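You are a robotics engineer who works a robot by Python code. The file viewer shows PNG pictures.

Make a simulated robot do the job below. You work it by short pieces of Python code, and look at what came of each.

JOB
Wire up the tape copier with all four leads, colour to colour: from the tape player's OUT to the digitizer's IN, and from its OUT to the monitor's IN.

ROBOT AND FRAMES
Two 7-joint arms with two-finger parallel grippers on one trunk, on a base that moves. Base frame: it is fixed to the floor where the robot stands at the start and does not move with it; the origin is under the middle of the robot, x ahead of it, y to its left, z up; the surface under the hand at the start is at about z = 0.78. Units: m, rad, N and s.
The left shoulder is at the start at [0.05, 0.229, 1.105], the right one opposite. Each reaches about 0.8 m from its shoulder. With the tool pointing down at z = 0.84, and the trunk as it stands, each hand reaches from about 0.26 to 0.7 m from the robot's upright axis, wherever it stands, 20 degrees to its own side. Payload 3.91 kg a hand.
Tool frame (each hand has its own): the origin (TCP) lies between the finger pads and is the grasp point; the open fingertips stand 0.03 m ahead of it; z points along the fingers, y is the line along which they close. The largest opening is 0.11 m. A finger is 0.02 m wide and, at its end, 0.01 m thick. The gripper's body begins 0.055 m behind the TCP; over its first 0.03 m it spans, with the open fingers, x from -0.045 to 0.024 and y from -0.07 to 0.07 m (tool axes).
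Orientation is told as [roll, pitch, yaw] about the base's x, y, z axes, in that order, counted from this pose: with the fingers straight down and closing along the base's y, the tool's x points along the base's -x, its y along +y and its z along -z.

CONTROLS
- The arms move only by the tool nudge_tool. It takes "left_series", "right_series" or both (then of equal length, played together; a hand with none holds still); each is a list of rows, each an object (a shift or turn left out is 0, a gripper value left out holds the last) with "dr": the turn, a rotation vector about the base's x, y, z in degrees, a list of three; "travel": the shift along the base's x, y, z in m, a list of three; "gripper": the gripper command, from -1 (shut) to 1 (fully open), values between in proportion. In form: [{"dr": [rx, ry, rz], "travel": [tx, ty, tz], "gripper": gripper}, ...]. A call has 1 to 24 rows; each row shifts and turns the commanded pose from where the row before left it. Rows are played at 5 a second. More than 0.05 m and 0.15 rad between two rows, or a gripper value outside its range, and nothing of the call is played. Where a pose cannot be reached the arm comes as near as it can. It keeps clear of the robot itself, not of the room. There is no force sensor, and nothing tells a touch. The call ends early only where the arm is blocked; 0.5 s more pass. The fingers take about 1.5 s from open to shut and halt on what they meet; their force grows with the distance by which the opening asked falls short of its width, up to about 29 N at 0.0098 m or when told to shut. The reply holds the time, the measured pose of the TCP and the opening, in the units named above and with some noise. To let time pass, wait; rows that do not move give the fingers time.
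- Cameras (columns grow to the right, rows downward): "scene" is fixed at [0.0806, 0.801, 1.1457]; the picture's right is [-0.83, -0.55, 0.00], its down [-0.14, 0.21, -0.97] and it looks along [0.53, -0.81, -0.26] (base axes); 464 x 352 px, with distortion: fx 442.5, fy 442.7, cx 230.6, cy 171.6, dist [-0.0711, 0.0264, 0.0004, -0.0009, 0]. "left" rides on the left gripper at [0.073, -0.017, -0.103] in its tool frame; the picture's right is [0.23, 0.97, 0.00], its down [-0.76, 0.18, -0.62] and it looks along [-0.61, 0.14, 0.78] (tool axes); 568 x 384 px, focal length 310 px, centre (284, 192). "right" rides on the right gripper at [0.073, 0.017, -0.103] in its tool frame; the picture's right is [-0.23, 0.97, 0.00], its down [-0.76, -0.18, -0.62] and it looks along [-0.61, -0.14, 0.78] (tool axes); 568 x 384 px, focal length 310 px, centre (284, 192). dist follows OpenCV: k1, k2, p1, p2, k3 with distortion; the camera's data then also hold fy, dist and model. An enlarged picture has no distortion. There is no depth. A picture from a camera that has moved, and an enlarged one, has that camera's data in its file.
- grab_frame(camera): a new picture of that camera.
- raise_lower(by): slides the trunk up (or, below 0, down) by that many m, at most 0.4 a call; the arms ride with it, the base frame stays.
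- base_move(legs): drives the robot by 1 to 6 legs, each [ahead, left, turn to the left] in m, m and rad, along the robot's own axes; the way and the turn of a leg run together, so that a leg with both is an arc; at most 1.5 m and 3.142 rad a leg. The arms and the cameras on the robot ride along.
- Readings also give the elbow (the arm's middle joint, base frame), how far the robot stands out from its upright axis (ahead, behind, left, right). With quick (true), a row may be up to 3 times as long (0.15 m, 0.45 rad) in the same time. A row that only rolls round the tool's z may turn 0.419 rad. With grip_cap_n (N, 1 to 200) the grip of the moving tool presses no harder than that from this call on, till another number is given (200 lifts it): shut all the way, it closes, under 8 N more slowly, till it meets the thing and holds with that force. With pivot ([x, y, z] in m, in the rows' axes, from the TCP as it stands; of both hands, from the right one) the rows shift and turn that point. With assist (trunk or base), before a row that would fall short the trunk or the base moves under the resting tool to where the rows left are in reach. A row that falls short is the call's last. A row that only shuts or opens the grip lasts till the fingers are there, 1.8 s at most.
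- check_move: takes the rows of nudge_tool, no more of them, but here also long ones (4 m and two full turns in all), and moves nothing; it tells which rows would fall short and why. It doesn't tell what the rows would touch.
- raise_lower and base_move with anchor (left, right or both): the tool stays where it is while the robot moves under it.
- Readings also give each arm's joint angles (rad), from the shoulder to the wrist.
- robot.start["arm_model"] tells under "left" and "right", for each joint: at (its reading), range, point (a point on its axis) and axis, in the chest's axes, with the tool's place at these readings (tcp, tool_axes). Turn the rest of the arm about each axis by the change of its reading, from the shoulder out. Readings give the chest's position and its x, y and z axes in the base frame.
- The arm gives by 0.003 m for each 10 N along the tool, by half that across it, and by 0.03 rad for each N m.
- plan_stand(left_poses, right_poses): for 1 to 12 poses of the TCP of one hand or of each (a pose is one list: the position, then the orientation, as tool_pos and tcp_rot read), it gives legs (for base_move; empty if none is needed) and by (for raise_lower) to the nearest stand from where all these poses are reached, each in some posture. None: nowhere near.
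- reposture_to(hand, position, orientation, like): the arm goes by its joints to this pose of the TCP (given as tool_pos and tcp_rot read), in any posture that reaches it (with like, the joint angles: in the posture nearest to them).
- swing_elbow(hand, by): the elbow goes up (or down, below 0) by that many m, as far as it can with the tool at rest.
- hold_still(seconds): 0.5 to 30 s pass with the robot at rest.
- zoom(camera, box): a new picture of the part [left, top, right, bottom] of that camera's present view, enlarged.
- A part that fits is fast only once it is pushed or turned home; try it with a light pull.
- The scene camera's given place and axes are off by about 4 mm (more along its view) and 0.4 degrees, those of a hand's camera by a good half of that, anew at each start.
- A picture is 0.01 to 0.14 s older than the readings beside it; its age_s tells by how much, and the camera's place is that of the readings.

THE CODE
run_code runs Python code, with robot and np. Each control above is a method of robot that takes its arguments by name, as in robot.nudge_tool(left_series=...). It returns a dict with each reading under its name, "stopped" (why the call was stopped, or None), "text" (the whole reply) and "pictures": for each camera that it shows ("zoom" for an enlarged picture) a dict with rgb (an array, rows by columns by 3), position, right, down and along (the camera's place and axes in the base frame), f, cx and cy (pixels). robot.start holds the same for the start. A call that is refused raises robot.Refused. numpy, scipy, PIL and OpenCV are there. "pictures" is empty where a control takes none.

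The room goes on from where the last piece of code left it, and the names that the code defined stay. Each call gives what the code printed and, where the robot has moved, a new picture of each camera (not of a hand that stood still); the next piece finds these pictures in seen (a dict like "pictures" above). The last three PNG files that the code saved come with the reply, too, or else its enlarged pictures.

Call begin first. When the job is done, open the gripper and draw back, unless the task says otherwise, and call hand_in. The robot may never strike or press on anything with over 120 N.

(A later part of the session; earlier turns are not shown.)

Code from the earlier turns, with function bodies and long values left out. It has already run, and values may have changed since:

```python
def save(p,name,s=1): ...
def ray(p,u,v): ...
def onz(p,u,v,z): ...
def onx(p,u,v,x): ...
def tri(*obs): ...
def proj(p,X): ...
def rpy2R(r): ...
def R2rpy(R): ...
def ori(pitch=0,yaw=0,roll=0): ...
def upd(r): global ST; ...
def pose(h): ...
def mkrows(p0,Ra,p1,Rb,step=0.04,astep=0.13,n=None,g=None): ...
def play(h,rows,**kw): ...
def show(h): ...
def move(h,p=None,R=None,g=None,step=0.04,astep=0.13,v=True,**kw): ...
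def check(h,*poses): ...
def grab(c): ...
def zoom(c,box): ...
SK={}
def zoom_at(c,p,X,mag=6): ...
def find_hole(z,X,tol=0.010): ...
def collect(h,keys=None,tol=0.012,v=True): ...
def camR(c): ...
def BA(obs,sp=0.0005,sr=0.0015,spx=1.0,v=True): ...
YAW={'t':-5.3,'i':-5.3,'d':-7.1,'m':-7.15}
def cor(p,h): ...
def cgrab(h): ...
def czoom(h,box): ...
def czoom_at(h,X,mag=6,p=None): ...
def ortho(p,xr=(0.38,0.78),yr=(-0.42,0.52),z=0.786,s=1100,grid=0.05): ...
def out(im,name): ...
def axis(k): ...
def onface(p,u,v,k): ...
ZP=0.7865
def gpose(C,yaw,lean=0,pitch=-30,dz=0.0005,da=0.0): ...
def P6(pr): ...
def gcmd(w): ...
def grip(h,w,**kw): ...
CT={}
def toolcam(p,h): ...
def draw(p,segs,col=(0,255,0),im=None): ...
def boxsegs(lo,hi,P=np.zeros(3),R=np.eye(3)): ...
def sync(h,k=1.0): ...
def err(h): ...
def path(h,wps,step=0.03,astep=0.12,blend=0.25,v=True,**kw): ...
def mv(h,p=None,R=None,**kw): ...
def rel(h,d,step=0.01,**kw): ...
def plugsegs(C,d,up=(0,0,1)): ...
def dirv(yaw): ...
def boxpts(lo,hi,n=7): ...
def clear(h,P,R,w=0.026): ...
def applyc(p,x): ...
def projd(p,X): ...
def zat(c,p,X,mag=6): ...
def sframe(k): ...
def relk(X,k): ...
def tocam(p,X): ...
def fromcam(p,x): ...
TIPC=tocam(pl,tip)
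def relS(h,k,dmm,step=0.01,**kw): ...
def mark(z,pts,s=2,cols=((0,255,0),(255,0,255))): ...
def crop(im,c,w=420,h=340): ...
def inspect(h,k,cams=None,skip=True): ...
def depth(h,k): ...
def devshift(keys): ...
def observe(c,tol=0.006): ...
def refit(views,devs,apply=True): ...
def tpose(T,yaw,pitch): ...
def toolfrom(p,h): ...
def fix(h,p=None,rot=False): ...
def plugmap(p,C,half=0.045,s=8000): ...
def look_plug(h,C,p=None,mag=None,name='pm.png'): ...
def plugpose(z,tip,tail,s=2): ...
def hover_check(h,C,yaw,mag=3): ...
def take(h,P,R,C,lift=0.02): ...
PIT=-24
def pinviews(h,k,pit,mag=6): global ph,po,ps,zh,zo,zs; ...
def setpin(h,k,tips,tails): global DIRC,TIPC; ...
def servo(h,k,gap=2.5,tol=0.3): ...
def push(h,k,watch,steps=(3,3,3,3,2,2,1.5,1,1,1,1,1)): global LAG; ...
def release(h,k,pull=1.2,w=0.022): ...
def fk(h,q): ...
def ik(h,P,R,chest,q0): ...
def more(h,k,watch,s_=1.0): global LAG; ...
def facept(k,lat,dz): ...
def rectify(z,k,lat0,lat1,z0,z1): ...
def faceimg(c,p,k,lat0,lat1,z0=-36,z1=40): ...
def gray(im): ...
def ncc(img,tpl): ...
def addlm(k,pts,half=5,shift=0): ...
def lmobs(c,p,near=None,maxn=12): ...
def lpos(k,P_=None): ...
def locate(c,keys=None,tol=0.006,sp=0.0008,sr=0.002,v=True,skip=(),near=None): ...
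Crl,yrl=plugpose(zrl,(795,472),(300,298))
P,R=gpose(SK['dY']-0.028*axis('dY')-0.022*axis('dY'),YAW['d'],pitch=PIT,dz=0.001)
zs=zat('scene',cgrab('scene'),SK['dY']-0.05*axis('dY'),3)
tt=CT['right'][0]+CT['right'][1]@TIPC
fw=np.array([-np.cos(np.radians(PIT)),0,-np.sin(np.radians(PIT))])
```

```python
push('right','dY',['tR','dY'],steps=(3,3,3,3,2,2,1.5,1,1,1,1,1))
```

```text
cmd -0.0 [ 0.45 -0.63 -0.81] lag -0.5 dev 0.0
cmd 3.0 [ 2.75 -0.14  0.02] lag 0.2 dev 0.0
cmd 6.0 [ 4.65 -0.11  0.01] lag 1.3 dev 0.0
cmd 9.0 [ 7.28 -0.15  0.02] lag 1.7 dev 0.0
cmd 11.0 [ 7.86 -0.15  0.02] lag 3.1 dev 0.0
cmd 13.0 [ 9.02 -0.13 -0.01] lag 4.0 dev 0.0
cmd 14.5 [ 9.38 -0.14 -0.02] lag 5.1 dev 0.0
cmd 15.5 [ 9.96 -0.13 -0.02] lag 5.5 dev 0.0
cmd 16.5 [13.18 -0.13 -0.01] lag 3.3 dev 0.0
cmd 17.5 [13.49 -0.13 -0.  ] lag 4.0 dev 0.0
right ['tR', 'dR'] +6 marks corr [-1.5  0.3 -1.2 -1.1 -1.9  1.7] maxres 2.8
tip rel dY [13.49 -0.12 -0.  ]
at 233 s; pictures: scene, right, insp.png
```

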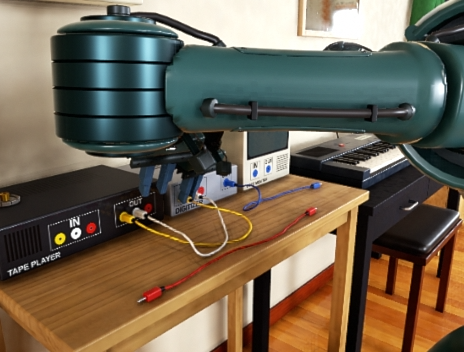

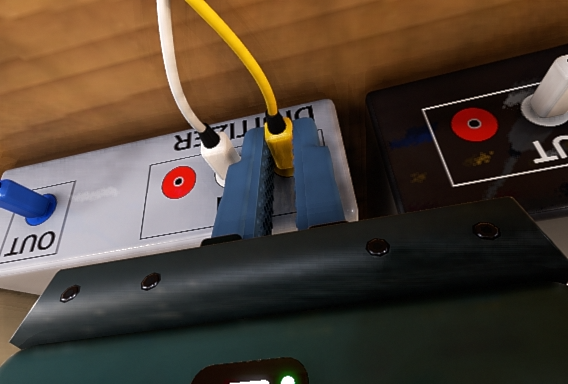

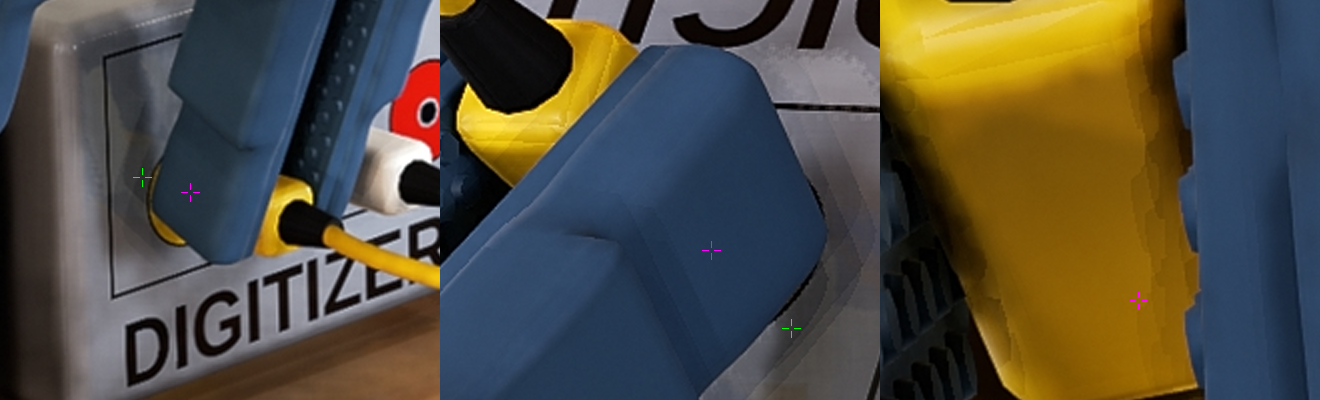

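```python
more('right','dY',['tR']);more('right','dY',['tR'],0.8)
release('right','dY',w=0.020)
```

```text
[14.12 -0.07 -0.15] lag 4.4 {'tR': [-0.1, 0.1]}
[14.1  -0.07 -0.13] lag 5.2 {'tR': [-0.1, 0.1]}
after light pull [14.1  -0.2  -0.03]
right width 0.0147
right width 0.0197
right cmd [0.6596 0.075  0.8835] [  0.  -24.   -6.9] err mm [1.6 0.1 1.9] deg [ 0.  -0.1 -0.3] w 0.0197 q [ 1.68  0.2  -1.92  1.26 -1.78  1.14 -1.86]
at 238 s; pictures: scene, right, a.png
```

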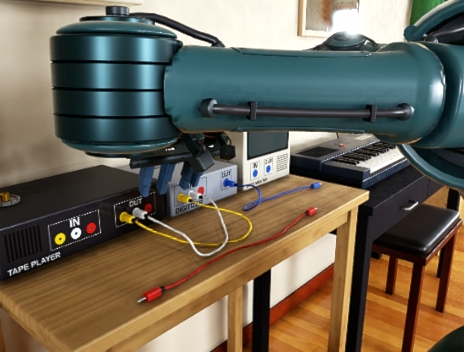

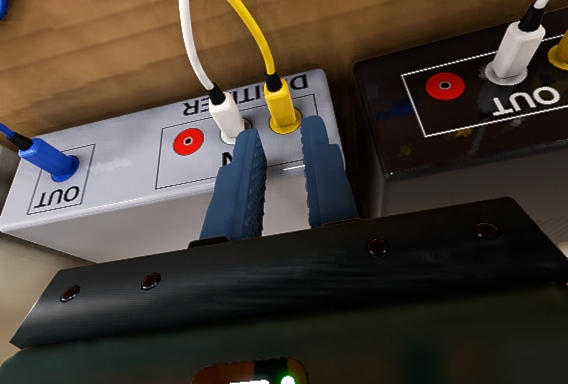

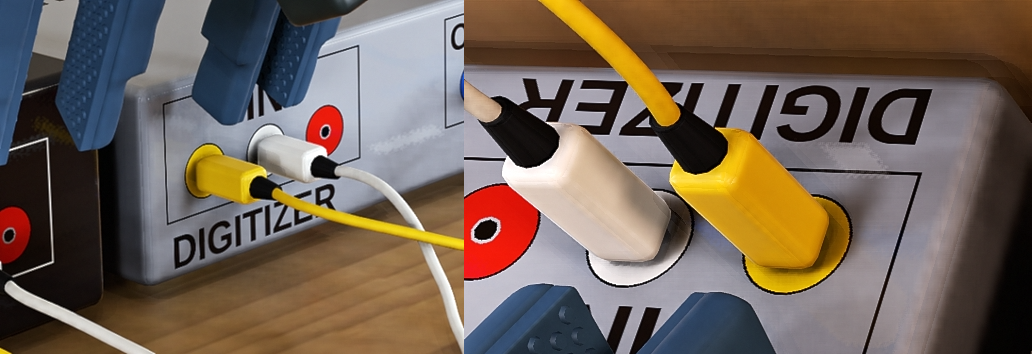

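```python
path('right',[([0.62,0.05,0.94],None),([0.55,-0.05,0.93],ori(-32,27))])
grip('left',0.026)
P,R=gpose(Crl,yrl,0,pitch=PIT,dz=0.0)
print(clear('left',P,R,0.026))
fix('left')
path('left',[([0.53,0.35,0.93],ori(-22,40)),(P+[0,0,0.08],R),(P+[0,0,0.022],R)],step=0.02)
z=hover_check('left',Crl,yrl)
```

```text
right cmd [ 0.55 -0.05  0.93] [  0. -32.  27.] err mm [1.  2.5 2.3] deg [-0.2  0.  -0.2] w 0.0197 q [ 1.85  0.92 -1.95  2.04 -1.89  0.92 -2.36]
left width 0.026
{'body': (74.9, 'table'), 'wrist': (93.8, 'table'), 'cam': (76.2, 'table'), 'fing': (2.9, 'table')}
fix mm [-3.6 -0.3  1.1] deg [ 0.25 -0.14  0.05]
left cmd [0.5073 0.3523 0.8359] [  0.  -24.   83.6] err mm [ 3.4  2.  -2.5] deg [ 0.  -0.1  0.1] w 0.026 q [ 1.48  0.68 -1.79  1.78 -1.92  1.67 -0.54]
left no landmarks
fix mm [ 2.8  0.3 -2.4] deg [-0.04 -0.11  0.03]
at 245 s; pictures: scene, right, left, a.png
```

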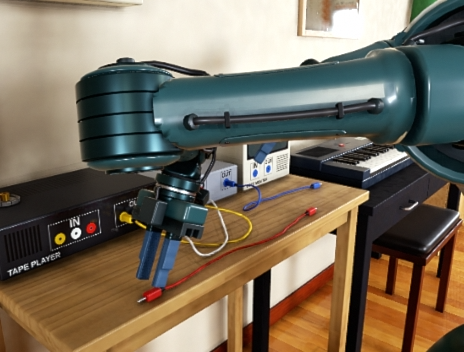

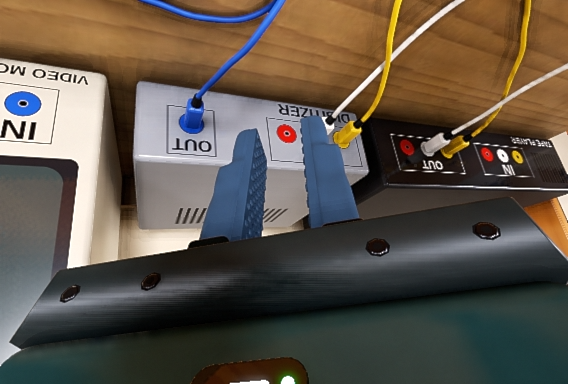

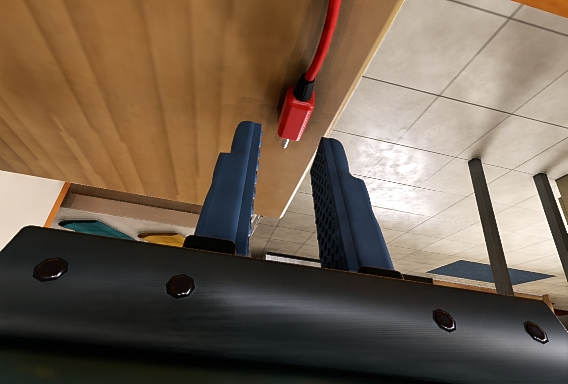

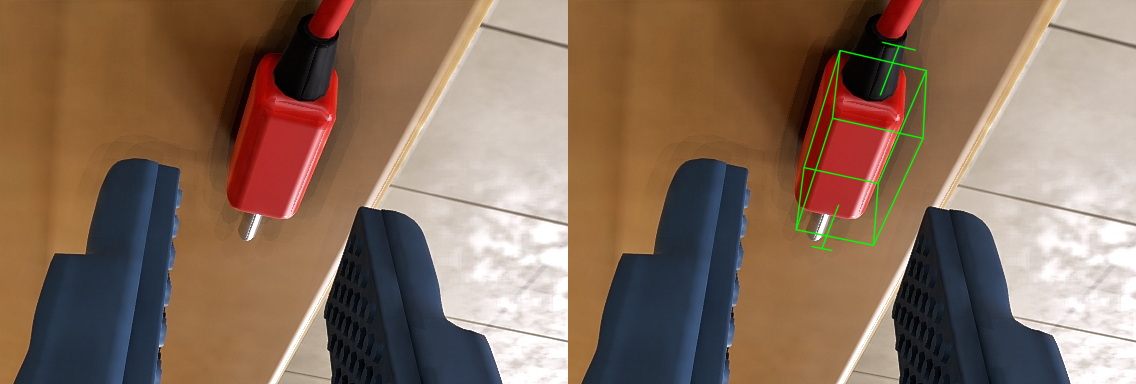

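```python
take('left',P-0.0011*R[:,1]-0.0008*dirv(yrl)-[0,0,0.0007],R,Crl)
```

```text
left cmd [0.5083 0.3514 0.8132] [  0.  -24.   83.6] err mm [2.6 1.  3. ] deg [ 0.  -0.1  0.2] w 0.026 q [ 1.46  0.67 -1.8   1.77 -1.94  1.66 -0.53]
left width 0.0171
left width 0.0116
left cmd [0.5083 0.3514 0.8332] [  0.  -24.   83.6] err mm [1.2 0.6 2.3] deg [-0.  -0.1 -0.1] w 0.0116 q [ 1.49  0.68 -1.78  1.79 -1.91  1.69 -0.53]
at 248 s; pictures: scene, left, a.png, b.png
```

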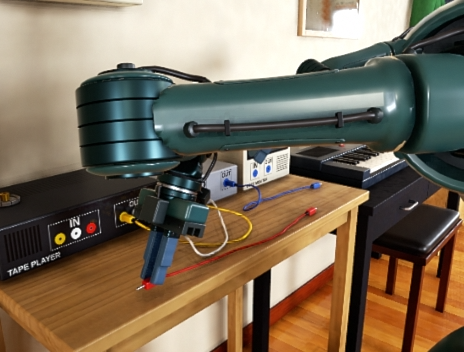

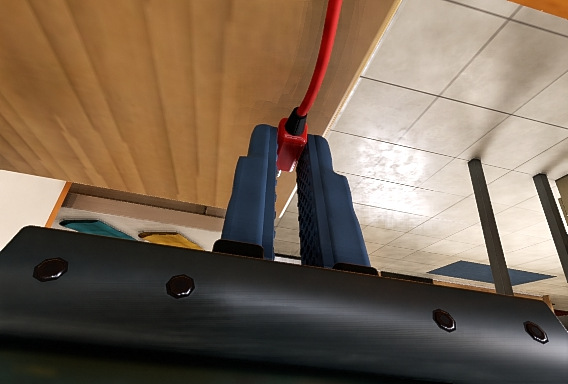

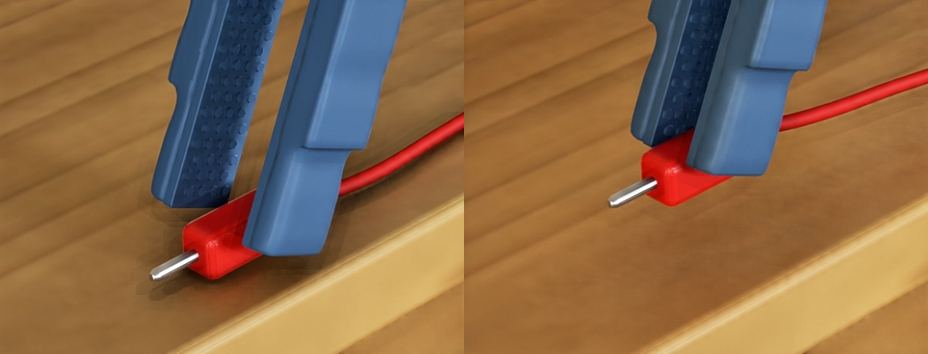

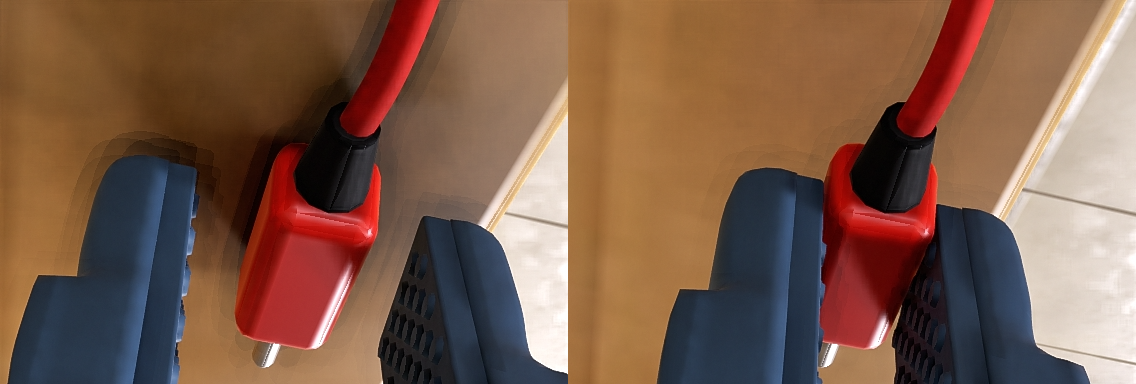

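```python
P,R=gpose(SK['tR']-0.028*axis('tR')-0.022*axis('tR'),YAW['t'],pitch=PIT,dz=0.001)
path('left',[([0.52,0.34,0.88],None),([0.57,0.29,0.95],ori(PIT,60)),([0.62,0.21,0.97],ori(PIT,25)),([0.635,0.17,0.94],R),(P+[0,-0.002,0.025],R)],step=0.012,astep=0.08)
fix('left')
zs=zat('scene',cgrab('scene'),SK['dY']-0.10*axis('dY'),2);save(zs,'a.png',2)
```

```text
left cmd [0.6449 0.1672 0.8768] [  0.  -24.   -5.3] err mm [ 1.1 -0.9  1.6] deg [ 0.  -0.1  0.3] w 0.0116 q [ 1.54  0.3  -1.7   1.38 -1.95  1.22 -2.07]
fix mm [0.6 0.1 0.6] deg [ 0.01 -0.14 -0.02]
at 256 s; pictures: scene, left, a.png
```

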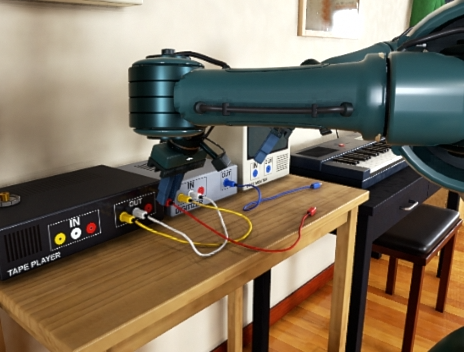

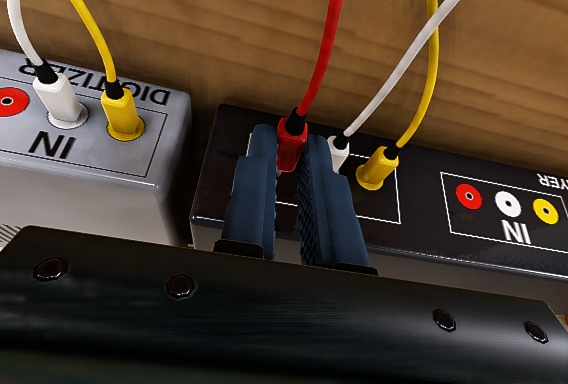

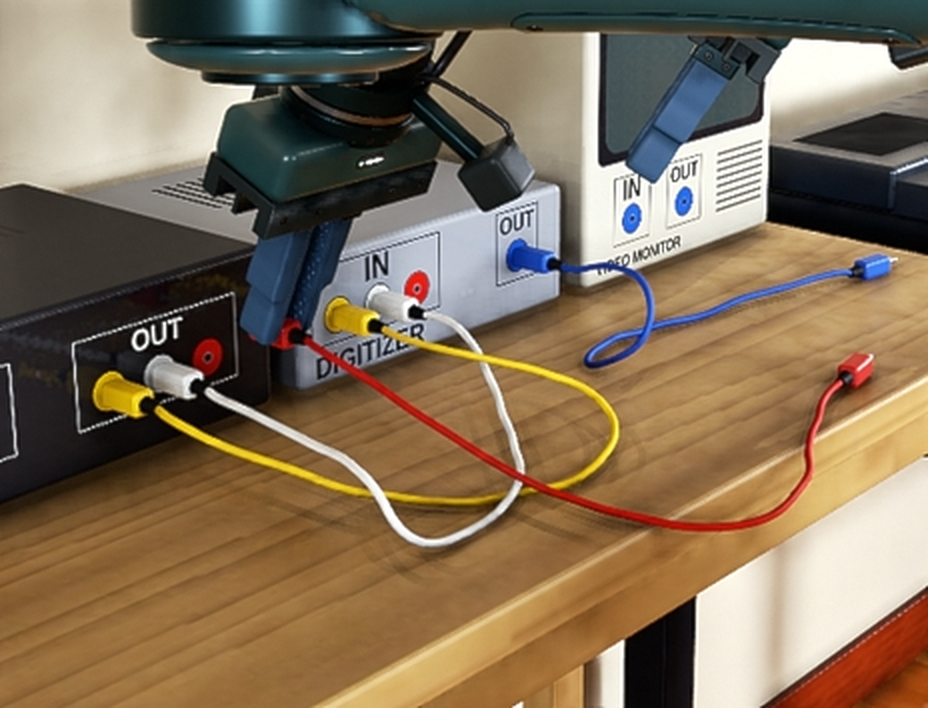

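```python
P,R=gpose(SK['tR']-0.028*axis('tR')-0.016*axis('tR'),YAW['t'],pitch=PIT,dz=0.001)
mv('left',P,R,step=0.005,blend=0)
pinviews('left','tR',PIT)
```

```text
left cmd [0.6508 0.1687 0.8518] [  0.  -24.   -5.3] err mm [1.6 0.4 0.8] deg [ 0.1 -0.1 -0.3] w 0.0116 q [ 1.5   0.29 -1.71  1.33 -1.97  1.17 -2.09]
scene ['tR', 'iR', 'iW', 'iY', 'dR'] +0 marks corr [-0.   0.1 -0.2  0.2  0.1 -0.4] maxres 0.4
left ['iR', 'iW'] +5 marks corr [ 1.1 -0.8 -0.6  0.6 -4.9  1.4] maxres 2.0
right ['tR', 'dR', 'mI'] +8 marks corr [ 1.   0.1 -0.3 -0.2  0.8  1.1] maxres 0.5
a.png tip [366. 319.] tail [573. 388.]
b.png tip [488. 592.] tail [ 771. -150.]
c.png tip [348. 543.] tail [802. 231.]
at 258 s; pictures: scene, left, a.png, b.png, c.png
```

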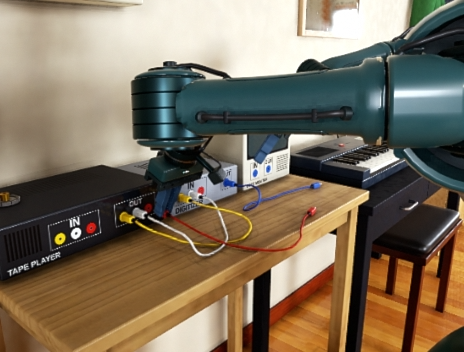

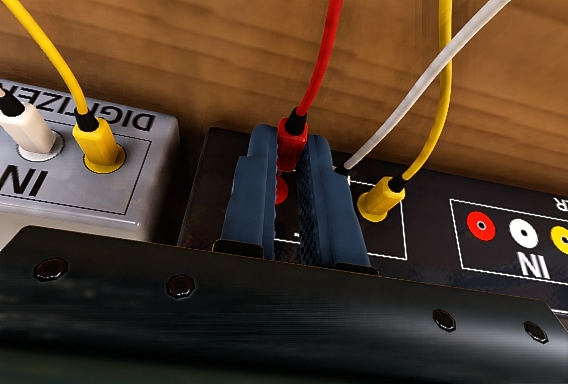

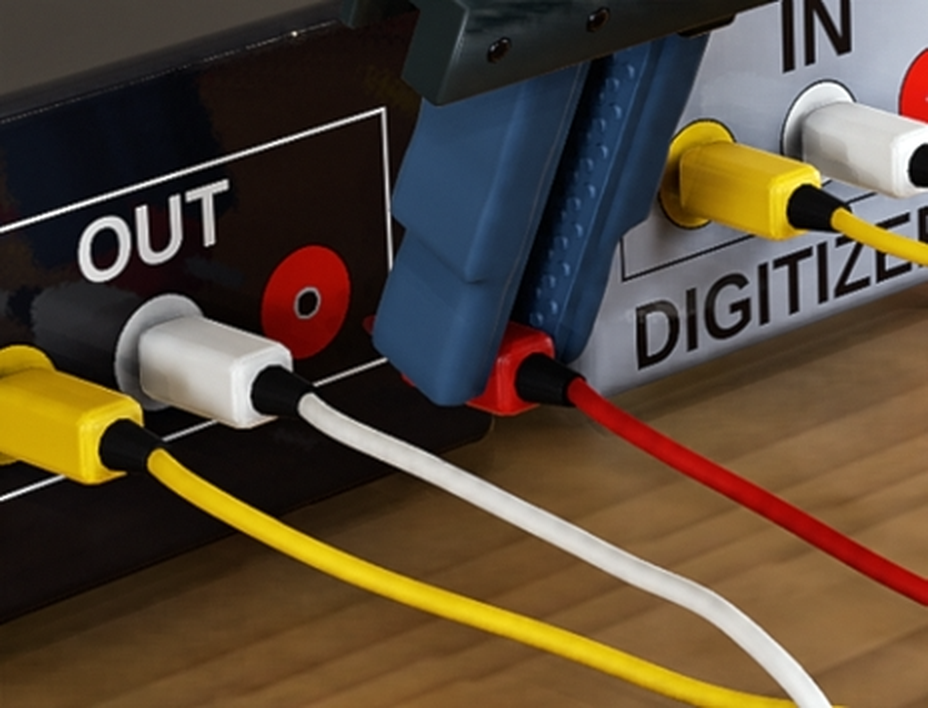

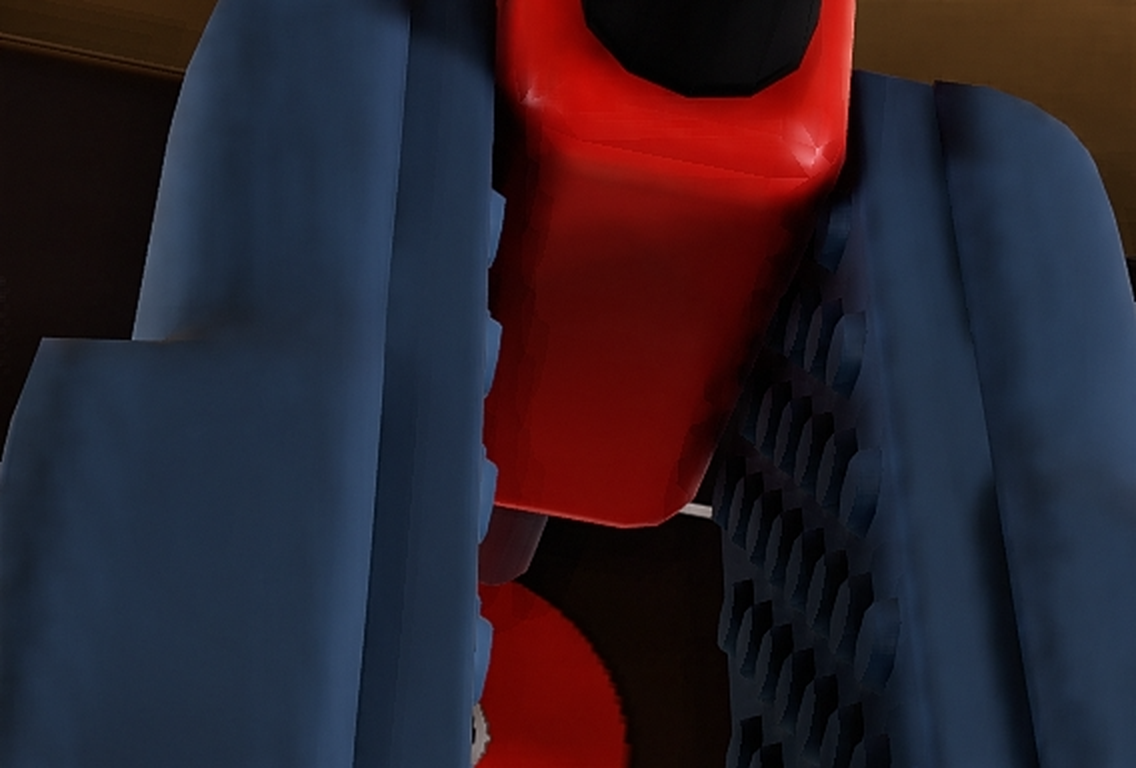

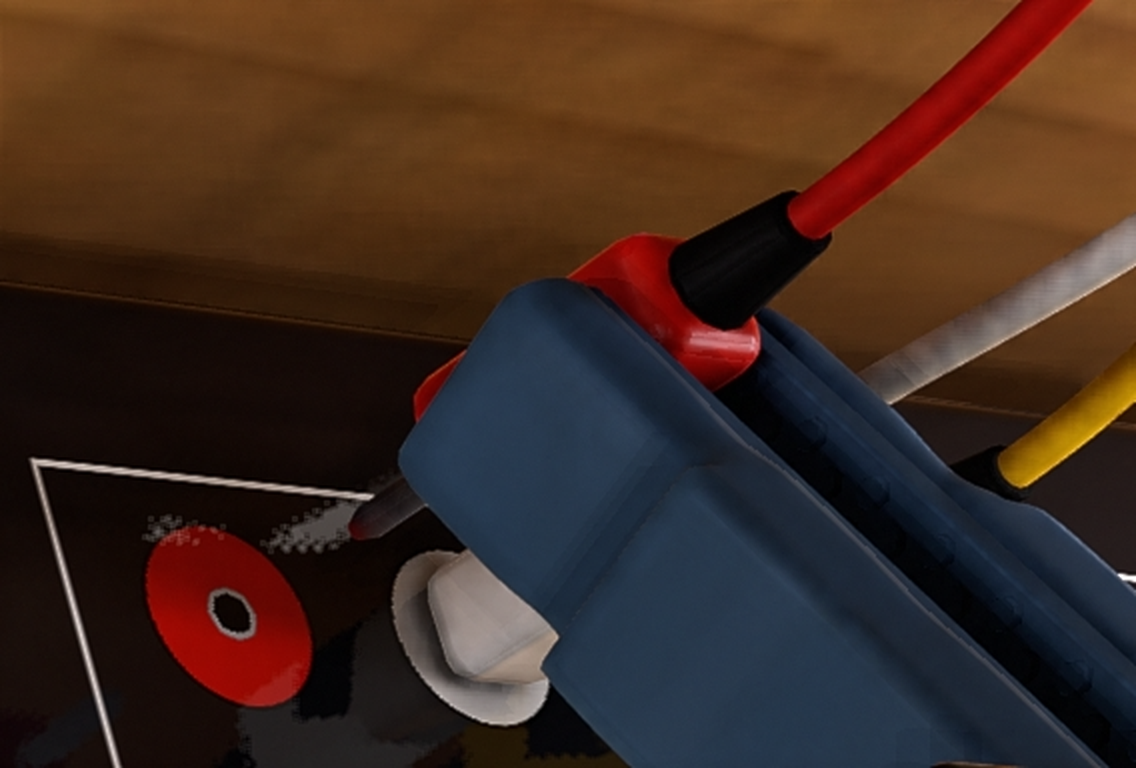

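```python
setpin('left','tR',dict(s=(365,323),h=(500,565),o=(354,533)),dict(s=(576,392),o=(807,216)))
servo('left','tR',tol=0.5)
```

```text
tip [-15.97   0.62  -0.03] [0.37 0.39 0.1 ] tail [-68.28   0.55   0.01] [0.21 0.21] len 0.0523 yaw,up 0.07 -0.05
tip in tool [-0.0244  0.0005  0.0429]
[-7.9  -1.16  1.01]
[-1.34  1.16 -0.41]
[-3.05 -0.39  0.48]
left ['iR', 'iW'] +5 marks corr [ 1.6  0.6 -0.1 -0.9 -4.4  0.6] maxres 2.3
tip rel tR [-3.05 -0.39  0.48]
at 260 s; pictures: scene, left, insp.png
```

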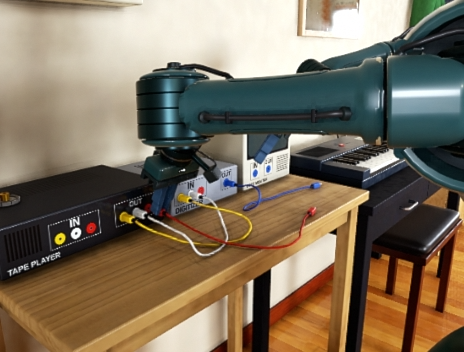

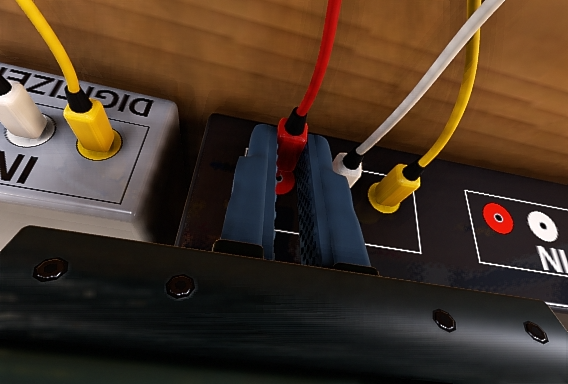

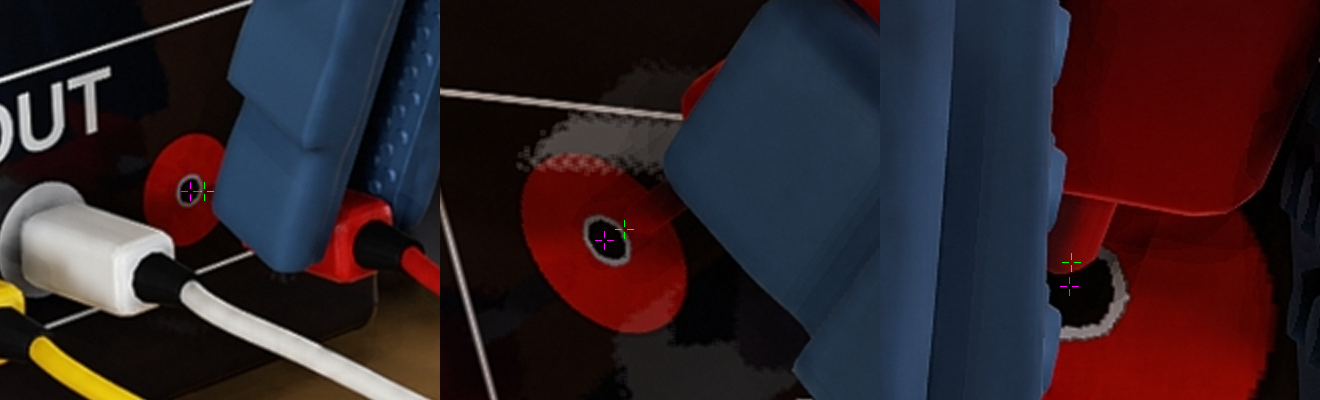

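```python
TIPC=TIPC+CT['left'][1].T@np.array([0,-0.0005,0])
push('left','tR',['iR','iY'],steps=(3,3,3,3,2,2,1.5,1,1,1,1,1))
```

```text
cmd -0.0 [-1.45 -0.75 -0.52] lag 1.4 dev 0.0
cmd 3.0 [ 0.87  0.52 -0.51] lag 2.1 dev 0.0
cmd 6.0 [ 4.44  0.18 -0.3 ] lag 1.5 dev 0.0
cmd 9.0 [ 6.47  0.16 -0.33] lag 2.5 dev 0.0
cmd 11.0 [ 7.83  0.17 -0.32] lag 3.1 dev 0.0
cmd 13.0 [ 9.4   0.15 -0.33] lag 3.5 dev 0.0
cmd 14.4 [ 9.88  0.14 -0.34] lag 4.6 dev 0.0
cmd 15.4 [10.39  0.16 -0.28] lag 5.1 dev 0.0
cmd 16.4 [11.04  0.1  -0.38] lag 5.4 dev 0.0
cmd 17.4 [13.02  0.11 -0.37] lag 4.4 dev 0.0
cmd 18.4 [14.3   0.15 -0.33] lag 4.1 dev 0.0
cmd 19.4 [14.85  0.15 -0.34] lag 4.6 dev 0.0
left ['iR'] +7 marks corr [ 0.9  0.5 -1.5 -2.4 -4.6 -0.4] maxres 3.4
tip rel tR [14.85  0.15 -0.34]
at 267 s; pictures: scene, left, insp.png
```

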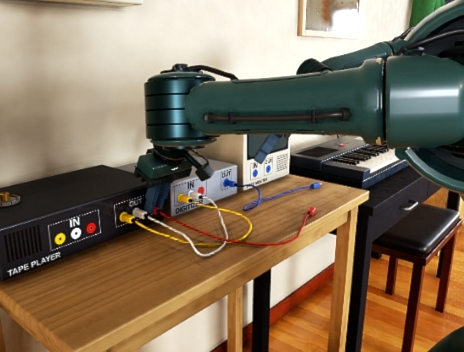

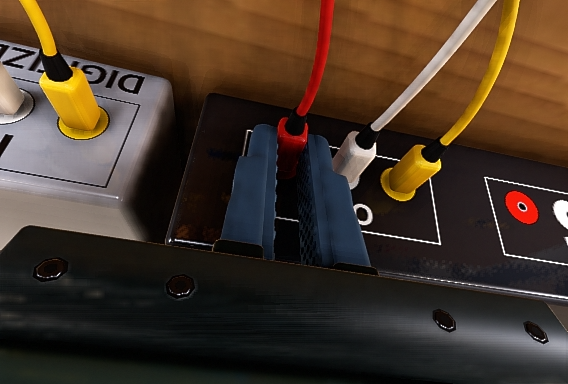

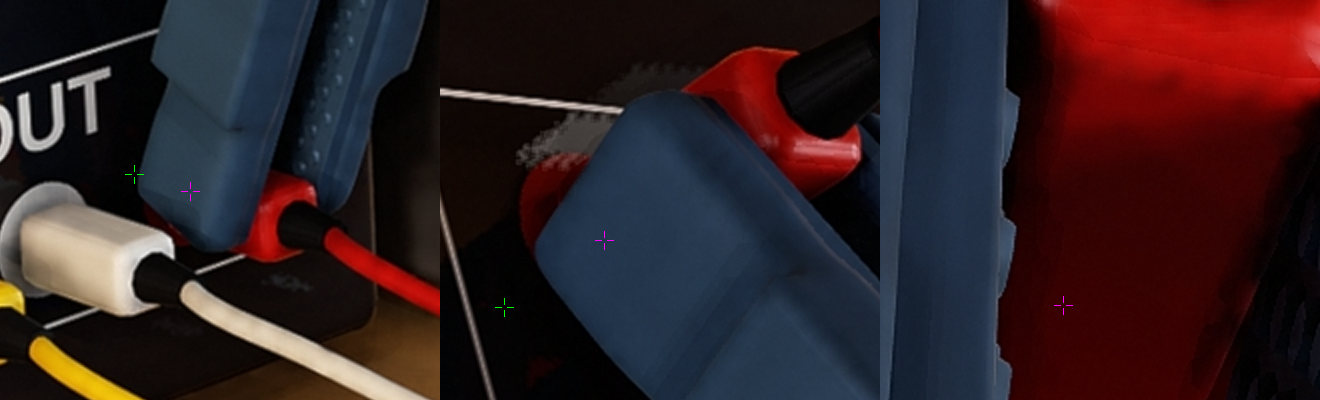

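```python
more('left','tR',['iR'])
release('left','tR',pull=0.5,w=0.020)
path('left',[([0.62,0.19,0.95],None),([0.50,0.27,0.99],ori(-25,-15))])
mv('right',[0.48,-0.12,0.97],ori(-6,0))
pr=locate('right')
out(ortho(pr),'map.png')
zrr=look_plug('right',[0.457,-0.104,ZP],pr,name='b.png')
```

```text
[14.86  0.15 -0.35] lag 5.6 {'iR': [0.1, -0.0]}
after light pull [14.88  0.14 -0.25]
left width 0.0149
left width 0.02
left cmd [0.6719 0.1667 0.8859] [  0.  -24.   -5.3] err mm [-1.   1.2  2.1] deg [ 0.1 -0.4 -0.3] w 0.02 q [ 1.54  0.26 -1.68  1.24 -1.91  1.2  -2.17]
left cmd [0.5  0.27 0.99] [  0. -25. -15.] err mm [-2.1 -0.3 -0.6] deg [-0.  -0.1  0. ] w 0.02 q [ 1.74  0.86 -1.57  2.16 -1.78  1.4  -2.08]
right cmd [ 0.48 -0.12  0.97] [ 0. -6.  0.] err mm [-0.9  1.1  0.9] deg [ 0.1  0.2 -0.2] w 0.0197 q [ 2.01  1.   -1.91  2.03 -1.44  1.44 -2.15]
right ['dR', 'mO'] +5 marks corr [-0.1 -0.3  1.2  1.2  2.4 -0.4] maxres 0.9
Traceback (most recent call last):
  File "code76", line 8, in <module>
    zrr=look_plug('right',[0.457,-0.104,ZP],pr,name='b.png')
  File "code35", line 8, in look_plug
    z=zat(h,p,C,mag or min(6,dist*14));save(z,name,2);return z
                                       ~~~~^^^^^^^^^^
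  File "code1", line 9, in save
    im=Image.fromarray(np.asarray(p['rgb']).astype(np.uint8))
                                  ~^^^^^^^
TypeError: 'NoneType' object is not subscriptable
at 275 s; pictures: scene, right, left, a.png, map.png
```

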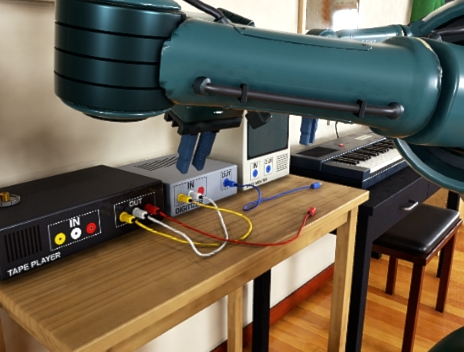

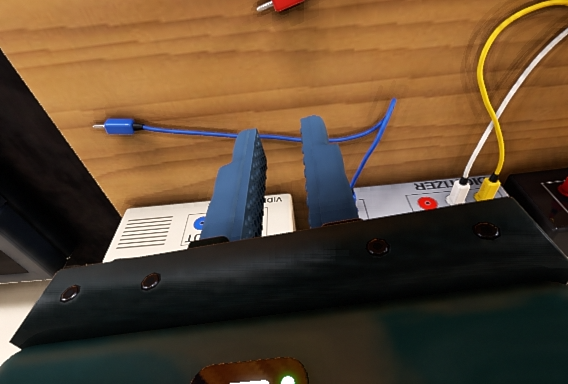

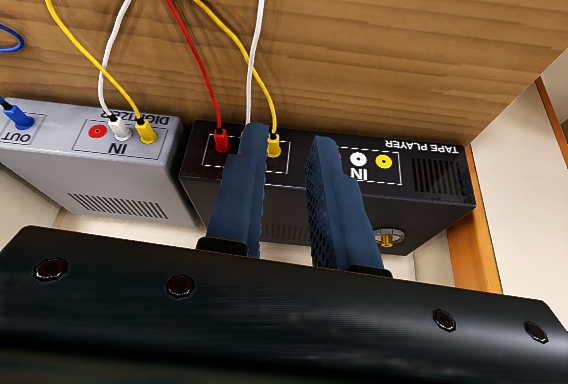

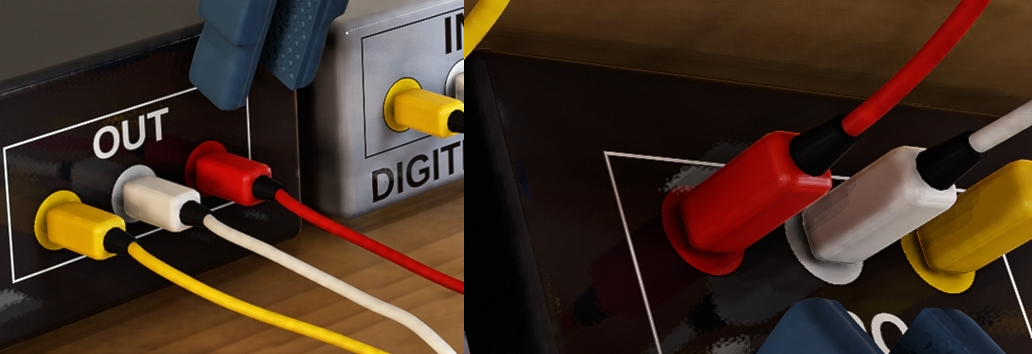

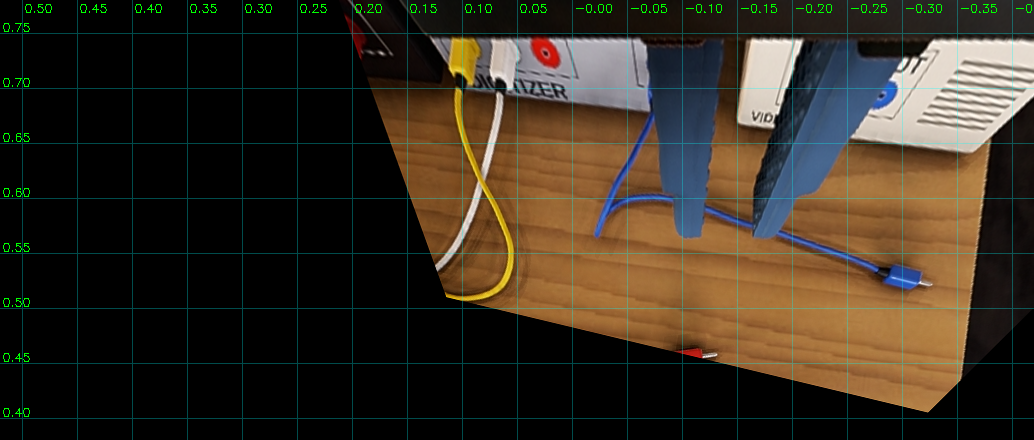

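```python
mv('right',[0.445,-0.12,0.97],ori(-2,0))
pr=locate('right')
out(ortho(pr),'map.png')
zrr=look_plug('right',[0.457,-0.104,ZP],pr,name='b.png')
zb=look_plug('right',[0.526,-0.30,ZP],pr,name='c.png',mag=5)
```

```text
right cmd [ 0.445 -0.12   0.97 ] [ 0. -2.  0.] err mm [-0.7 -0.1 -1.1] deg [ 0.1 -0.2 -0.2] w 0.0197 q [ 2.06  1.05 -1.94  2.12 -1.37  1.48 -2.12]
right [] +2 marks corr [ 0.2  0.6  0.3 -1.2  0.1  1.4] maxres 0.3
at 276 s; pictures: scene, right, map.png, b.png, c.png
```

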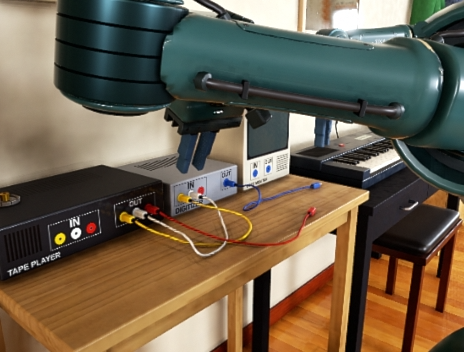

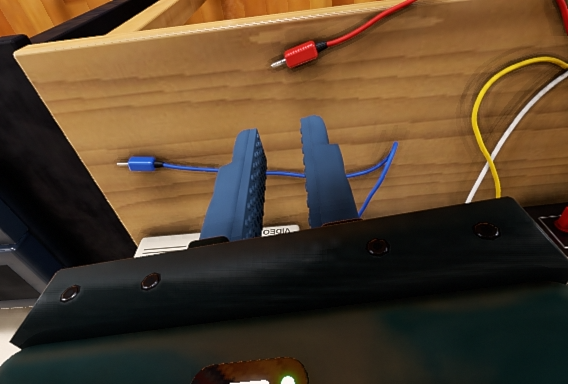

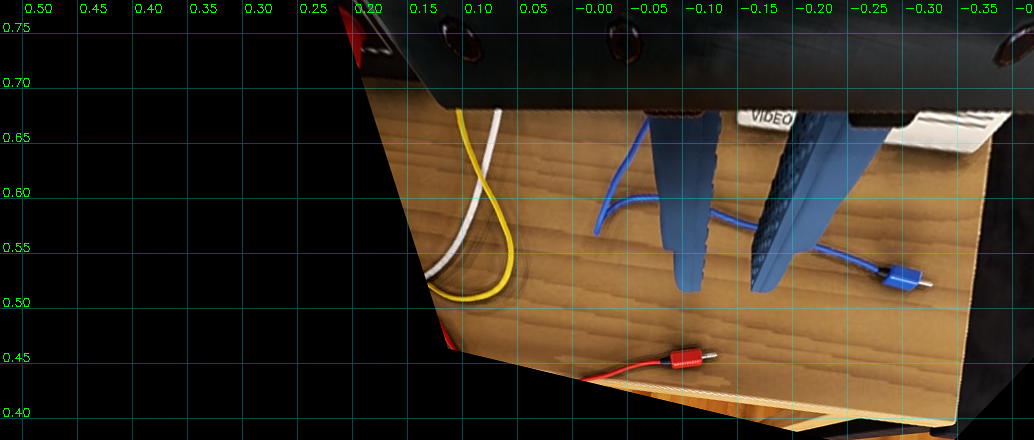

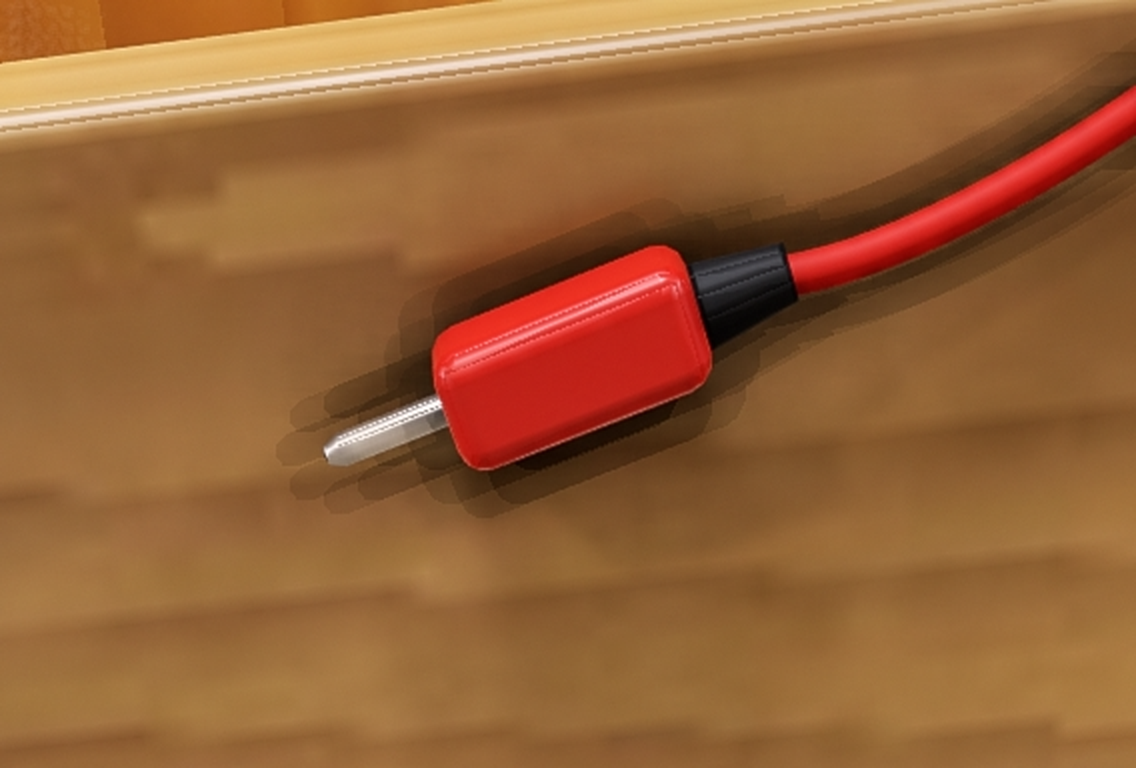

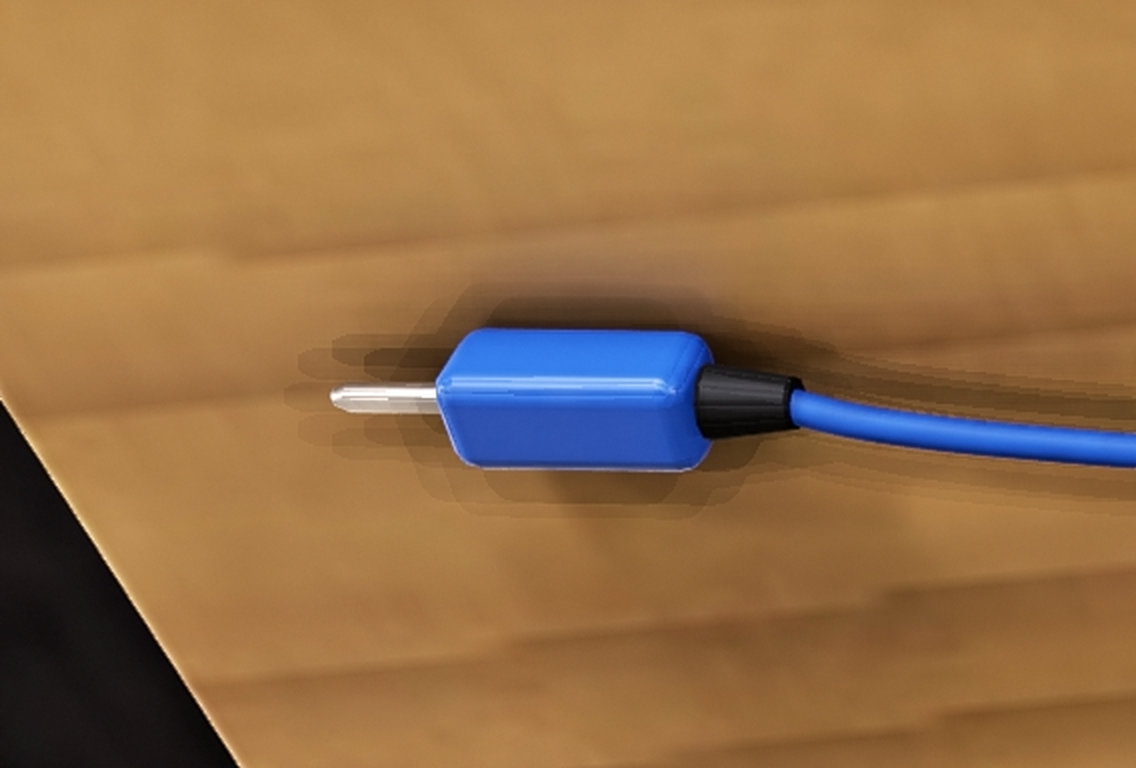

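```python
Crr,yrr=plugpose(zrr,(325,456),(788,273))
Cbr,ybr=plugpose(zb,(331,398),(797,404))
fix('right',pr);grip('right',0.026)
P,R=gpose(Crr,yrr,0,pitch=PIT,dz=0.0)
print(clear('right',P,R,0.026))
path('right',[([0.45,-0.10,0.93],ori(-15,-45)),(P+[0,0,0.08],R),(P+[0,0,0.022],R)],step=0.02)
z=hover_check('right',Crr,yrr)
```

```text
C [ 0.4542 -0.1036  0.7865] yaw -82.6 len 0.0513
C [ 0.5279 -0.2994  0.7865] yaw -104.8 len 0.0519
fix mm [ 0.   0.9 -0.4] deg [ 0.07 -0.19 -0.23]
right width 0.026
{'body': (74.9, 'table'), 'wrist': (93.8, 'table'), 'cam': (76.2, 'table'), 'fing': (2.9, 'table')}
right cmd [ 0.4526 -0.0915  0.8359] [  0.  -24.  -82.6] err mm [ 1.3 -2.4 -2.3] deg [-0.2 -0.2  0.2] w 0.026 q [ 1.78  0.62 -2.14  2.02 -1.75  1.49 -0.3 ]
right [] +1 marks corr [ 0.3  0.8 -0.2 -1.1  0.7  0.9] maxres 0.2
fix mm [-0.4 -2.2 -0.6] deg [-0.14 -0.14  0.12]
at 280 s; pictures: scene, right, a.png
```

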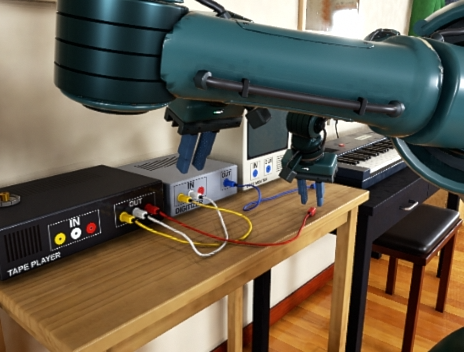

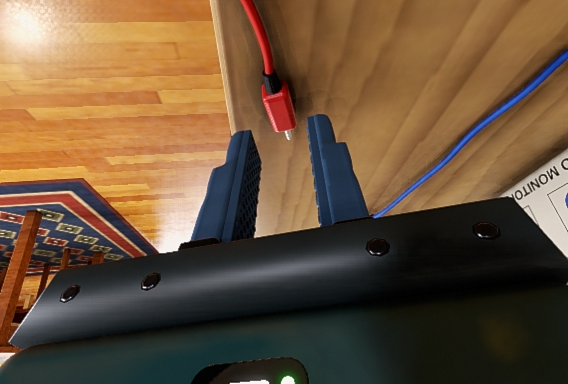

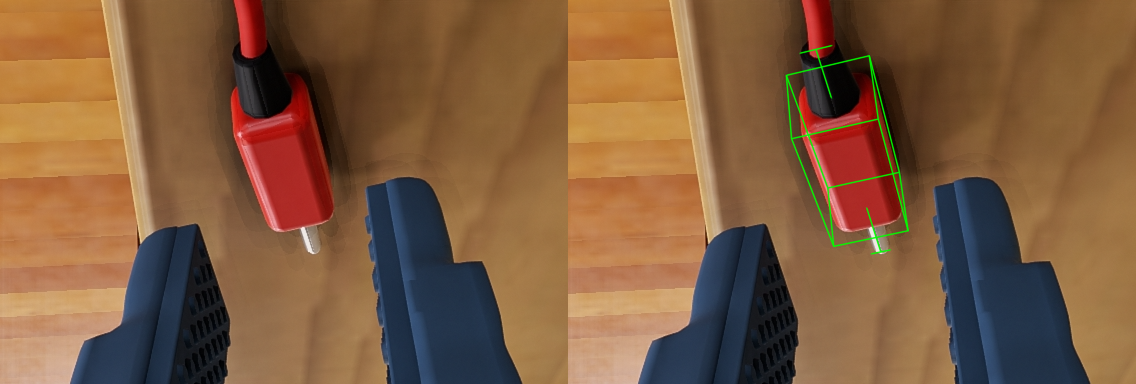

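```python
take('right',P+0.0003*R[:,1],R,Crr)
```

```text
right cmd [ 0.4529 -0.0915  0.8139] [  0.  -24.  -82.6] err mm [ 0.4 -0.   1.5] deg [-0.  -0.3  0.2] w 0.026 q [ 1.73  0.6  -2.16  1.99 -1.79  1.47 -0.29]
right width 0.0169
right width 0.012
right cmd [ 0.4529 -0.0915  0.8339] [  0.  -24.  -82.6] err mm [-0.6  1.7  0.9] deg [0.3 0.2 0.2] w 0.012 q [ 1.77  0.62 -2.13  2.02 -1.74  1.49 -0.3 ]
at 283 s; pictures: scene, right, a.png, b.png
```

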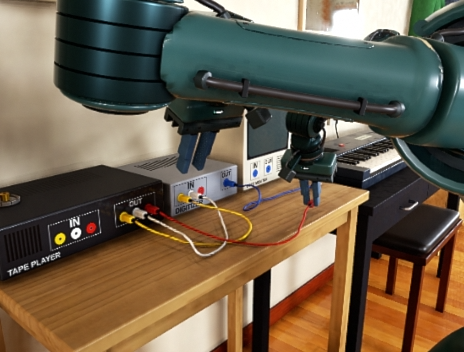

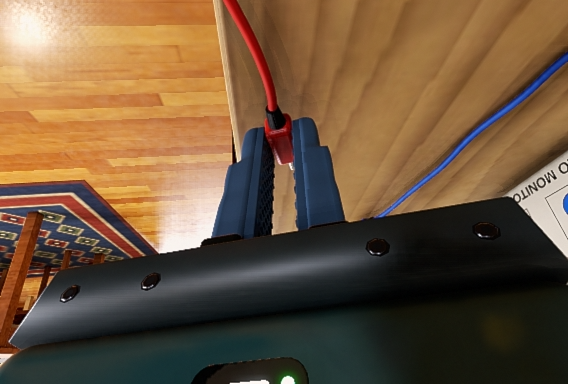

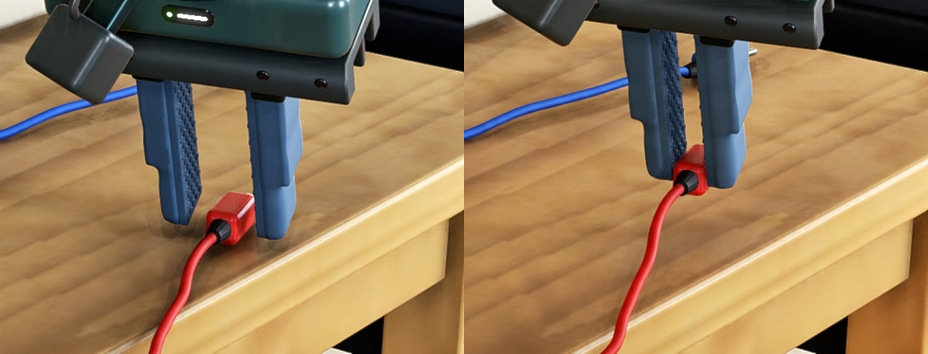

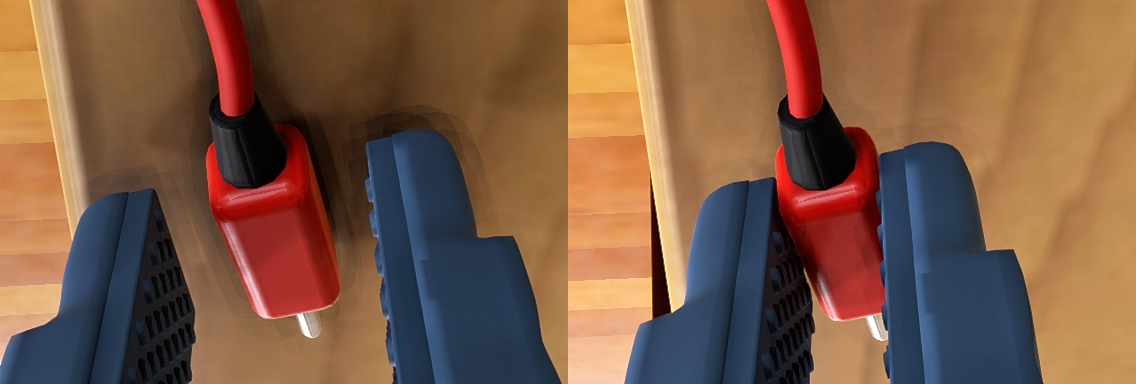

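```python
P,R=gpose(SK['dR']-0.028*axis('dR')-0.020*axis('dR'),YAW['d'],pitch=PIT,dz=0.002)
path('right',[([0.465,-0.085,0.88],None),([0.53,-0.04,0.92],ori(PIT,-45)),([0.60,0.005,0.91],R),(P+[0,0,0.02],R)],step=0.012,astep=0.08)
mv('left',[0.57,0.25,0.935],ori(-34,-30))
fix('right')
zs=zat('scene',cgrab('scene'),SK['dW']-0.08*axis('dY'),2.5);save(zs,'a.png',2)
```

```text
right cmd [0.6274 0.0147 0.8729] [  0.  -24.   -6.9] err mm [-0.6  0.6  0.5] deg [-0.2  0.   0.1] w 0.012 q [ 1.75  0.41 -2.    1.55 -1.83  1.1  -1.77]
left cmd [0.57  0.25  0.935] [  0. -34. -30.] err mm [ 1.1 -0.8  3.6] deg [-0.1 -0.2 -0.1] w 0.02 q [ 1.6   0.82 -1.64  1.96 -1.95  1.04 -2.42]
fix mm [-1.4  0.9  1. ] deg [-0.08 -0.06  0.08]
at 291 s; pictures: scene, right, left, a.png
```

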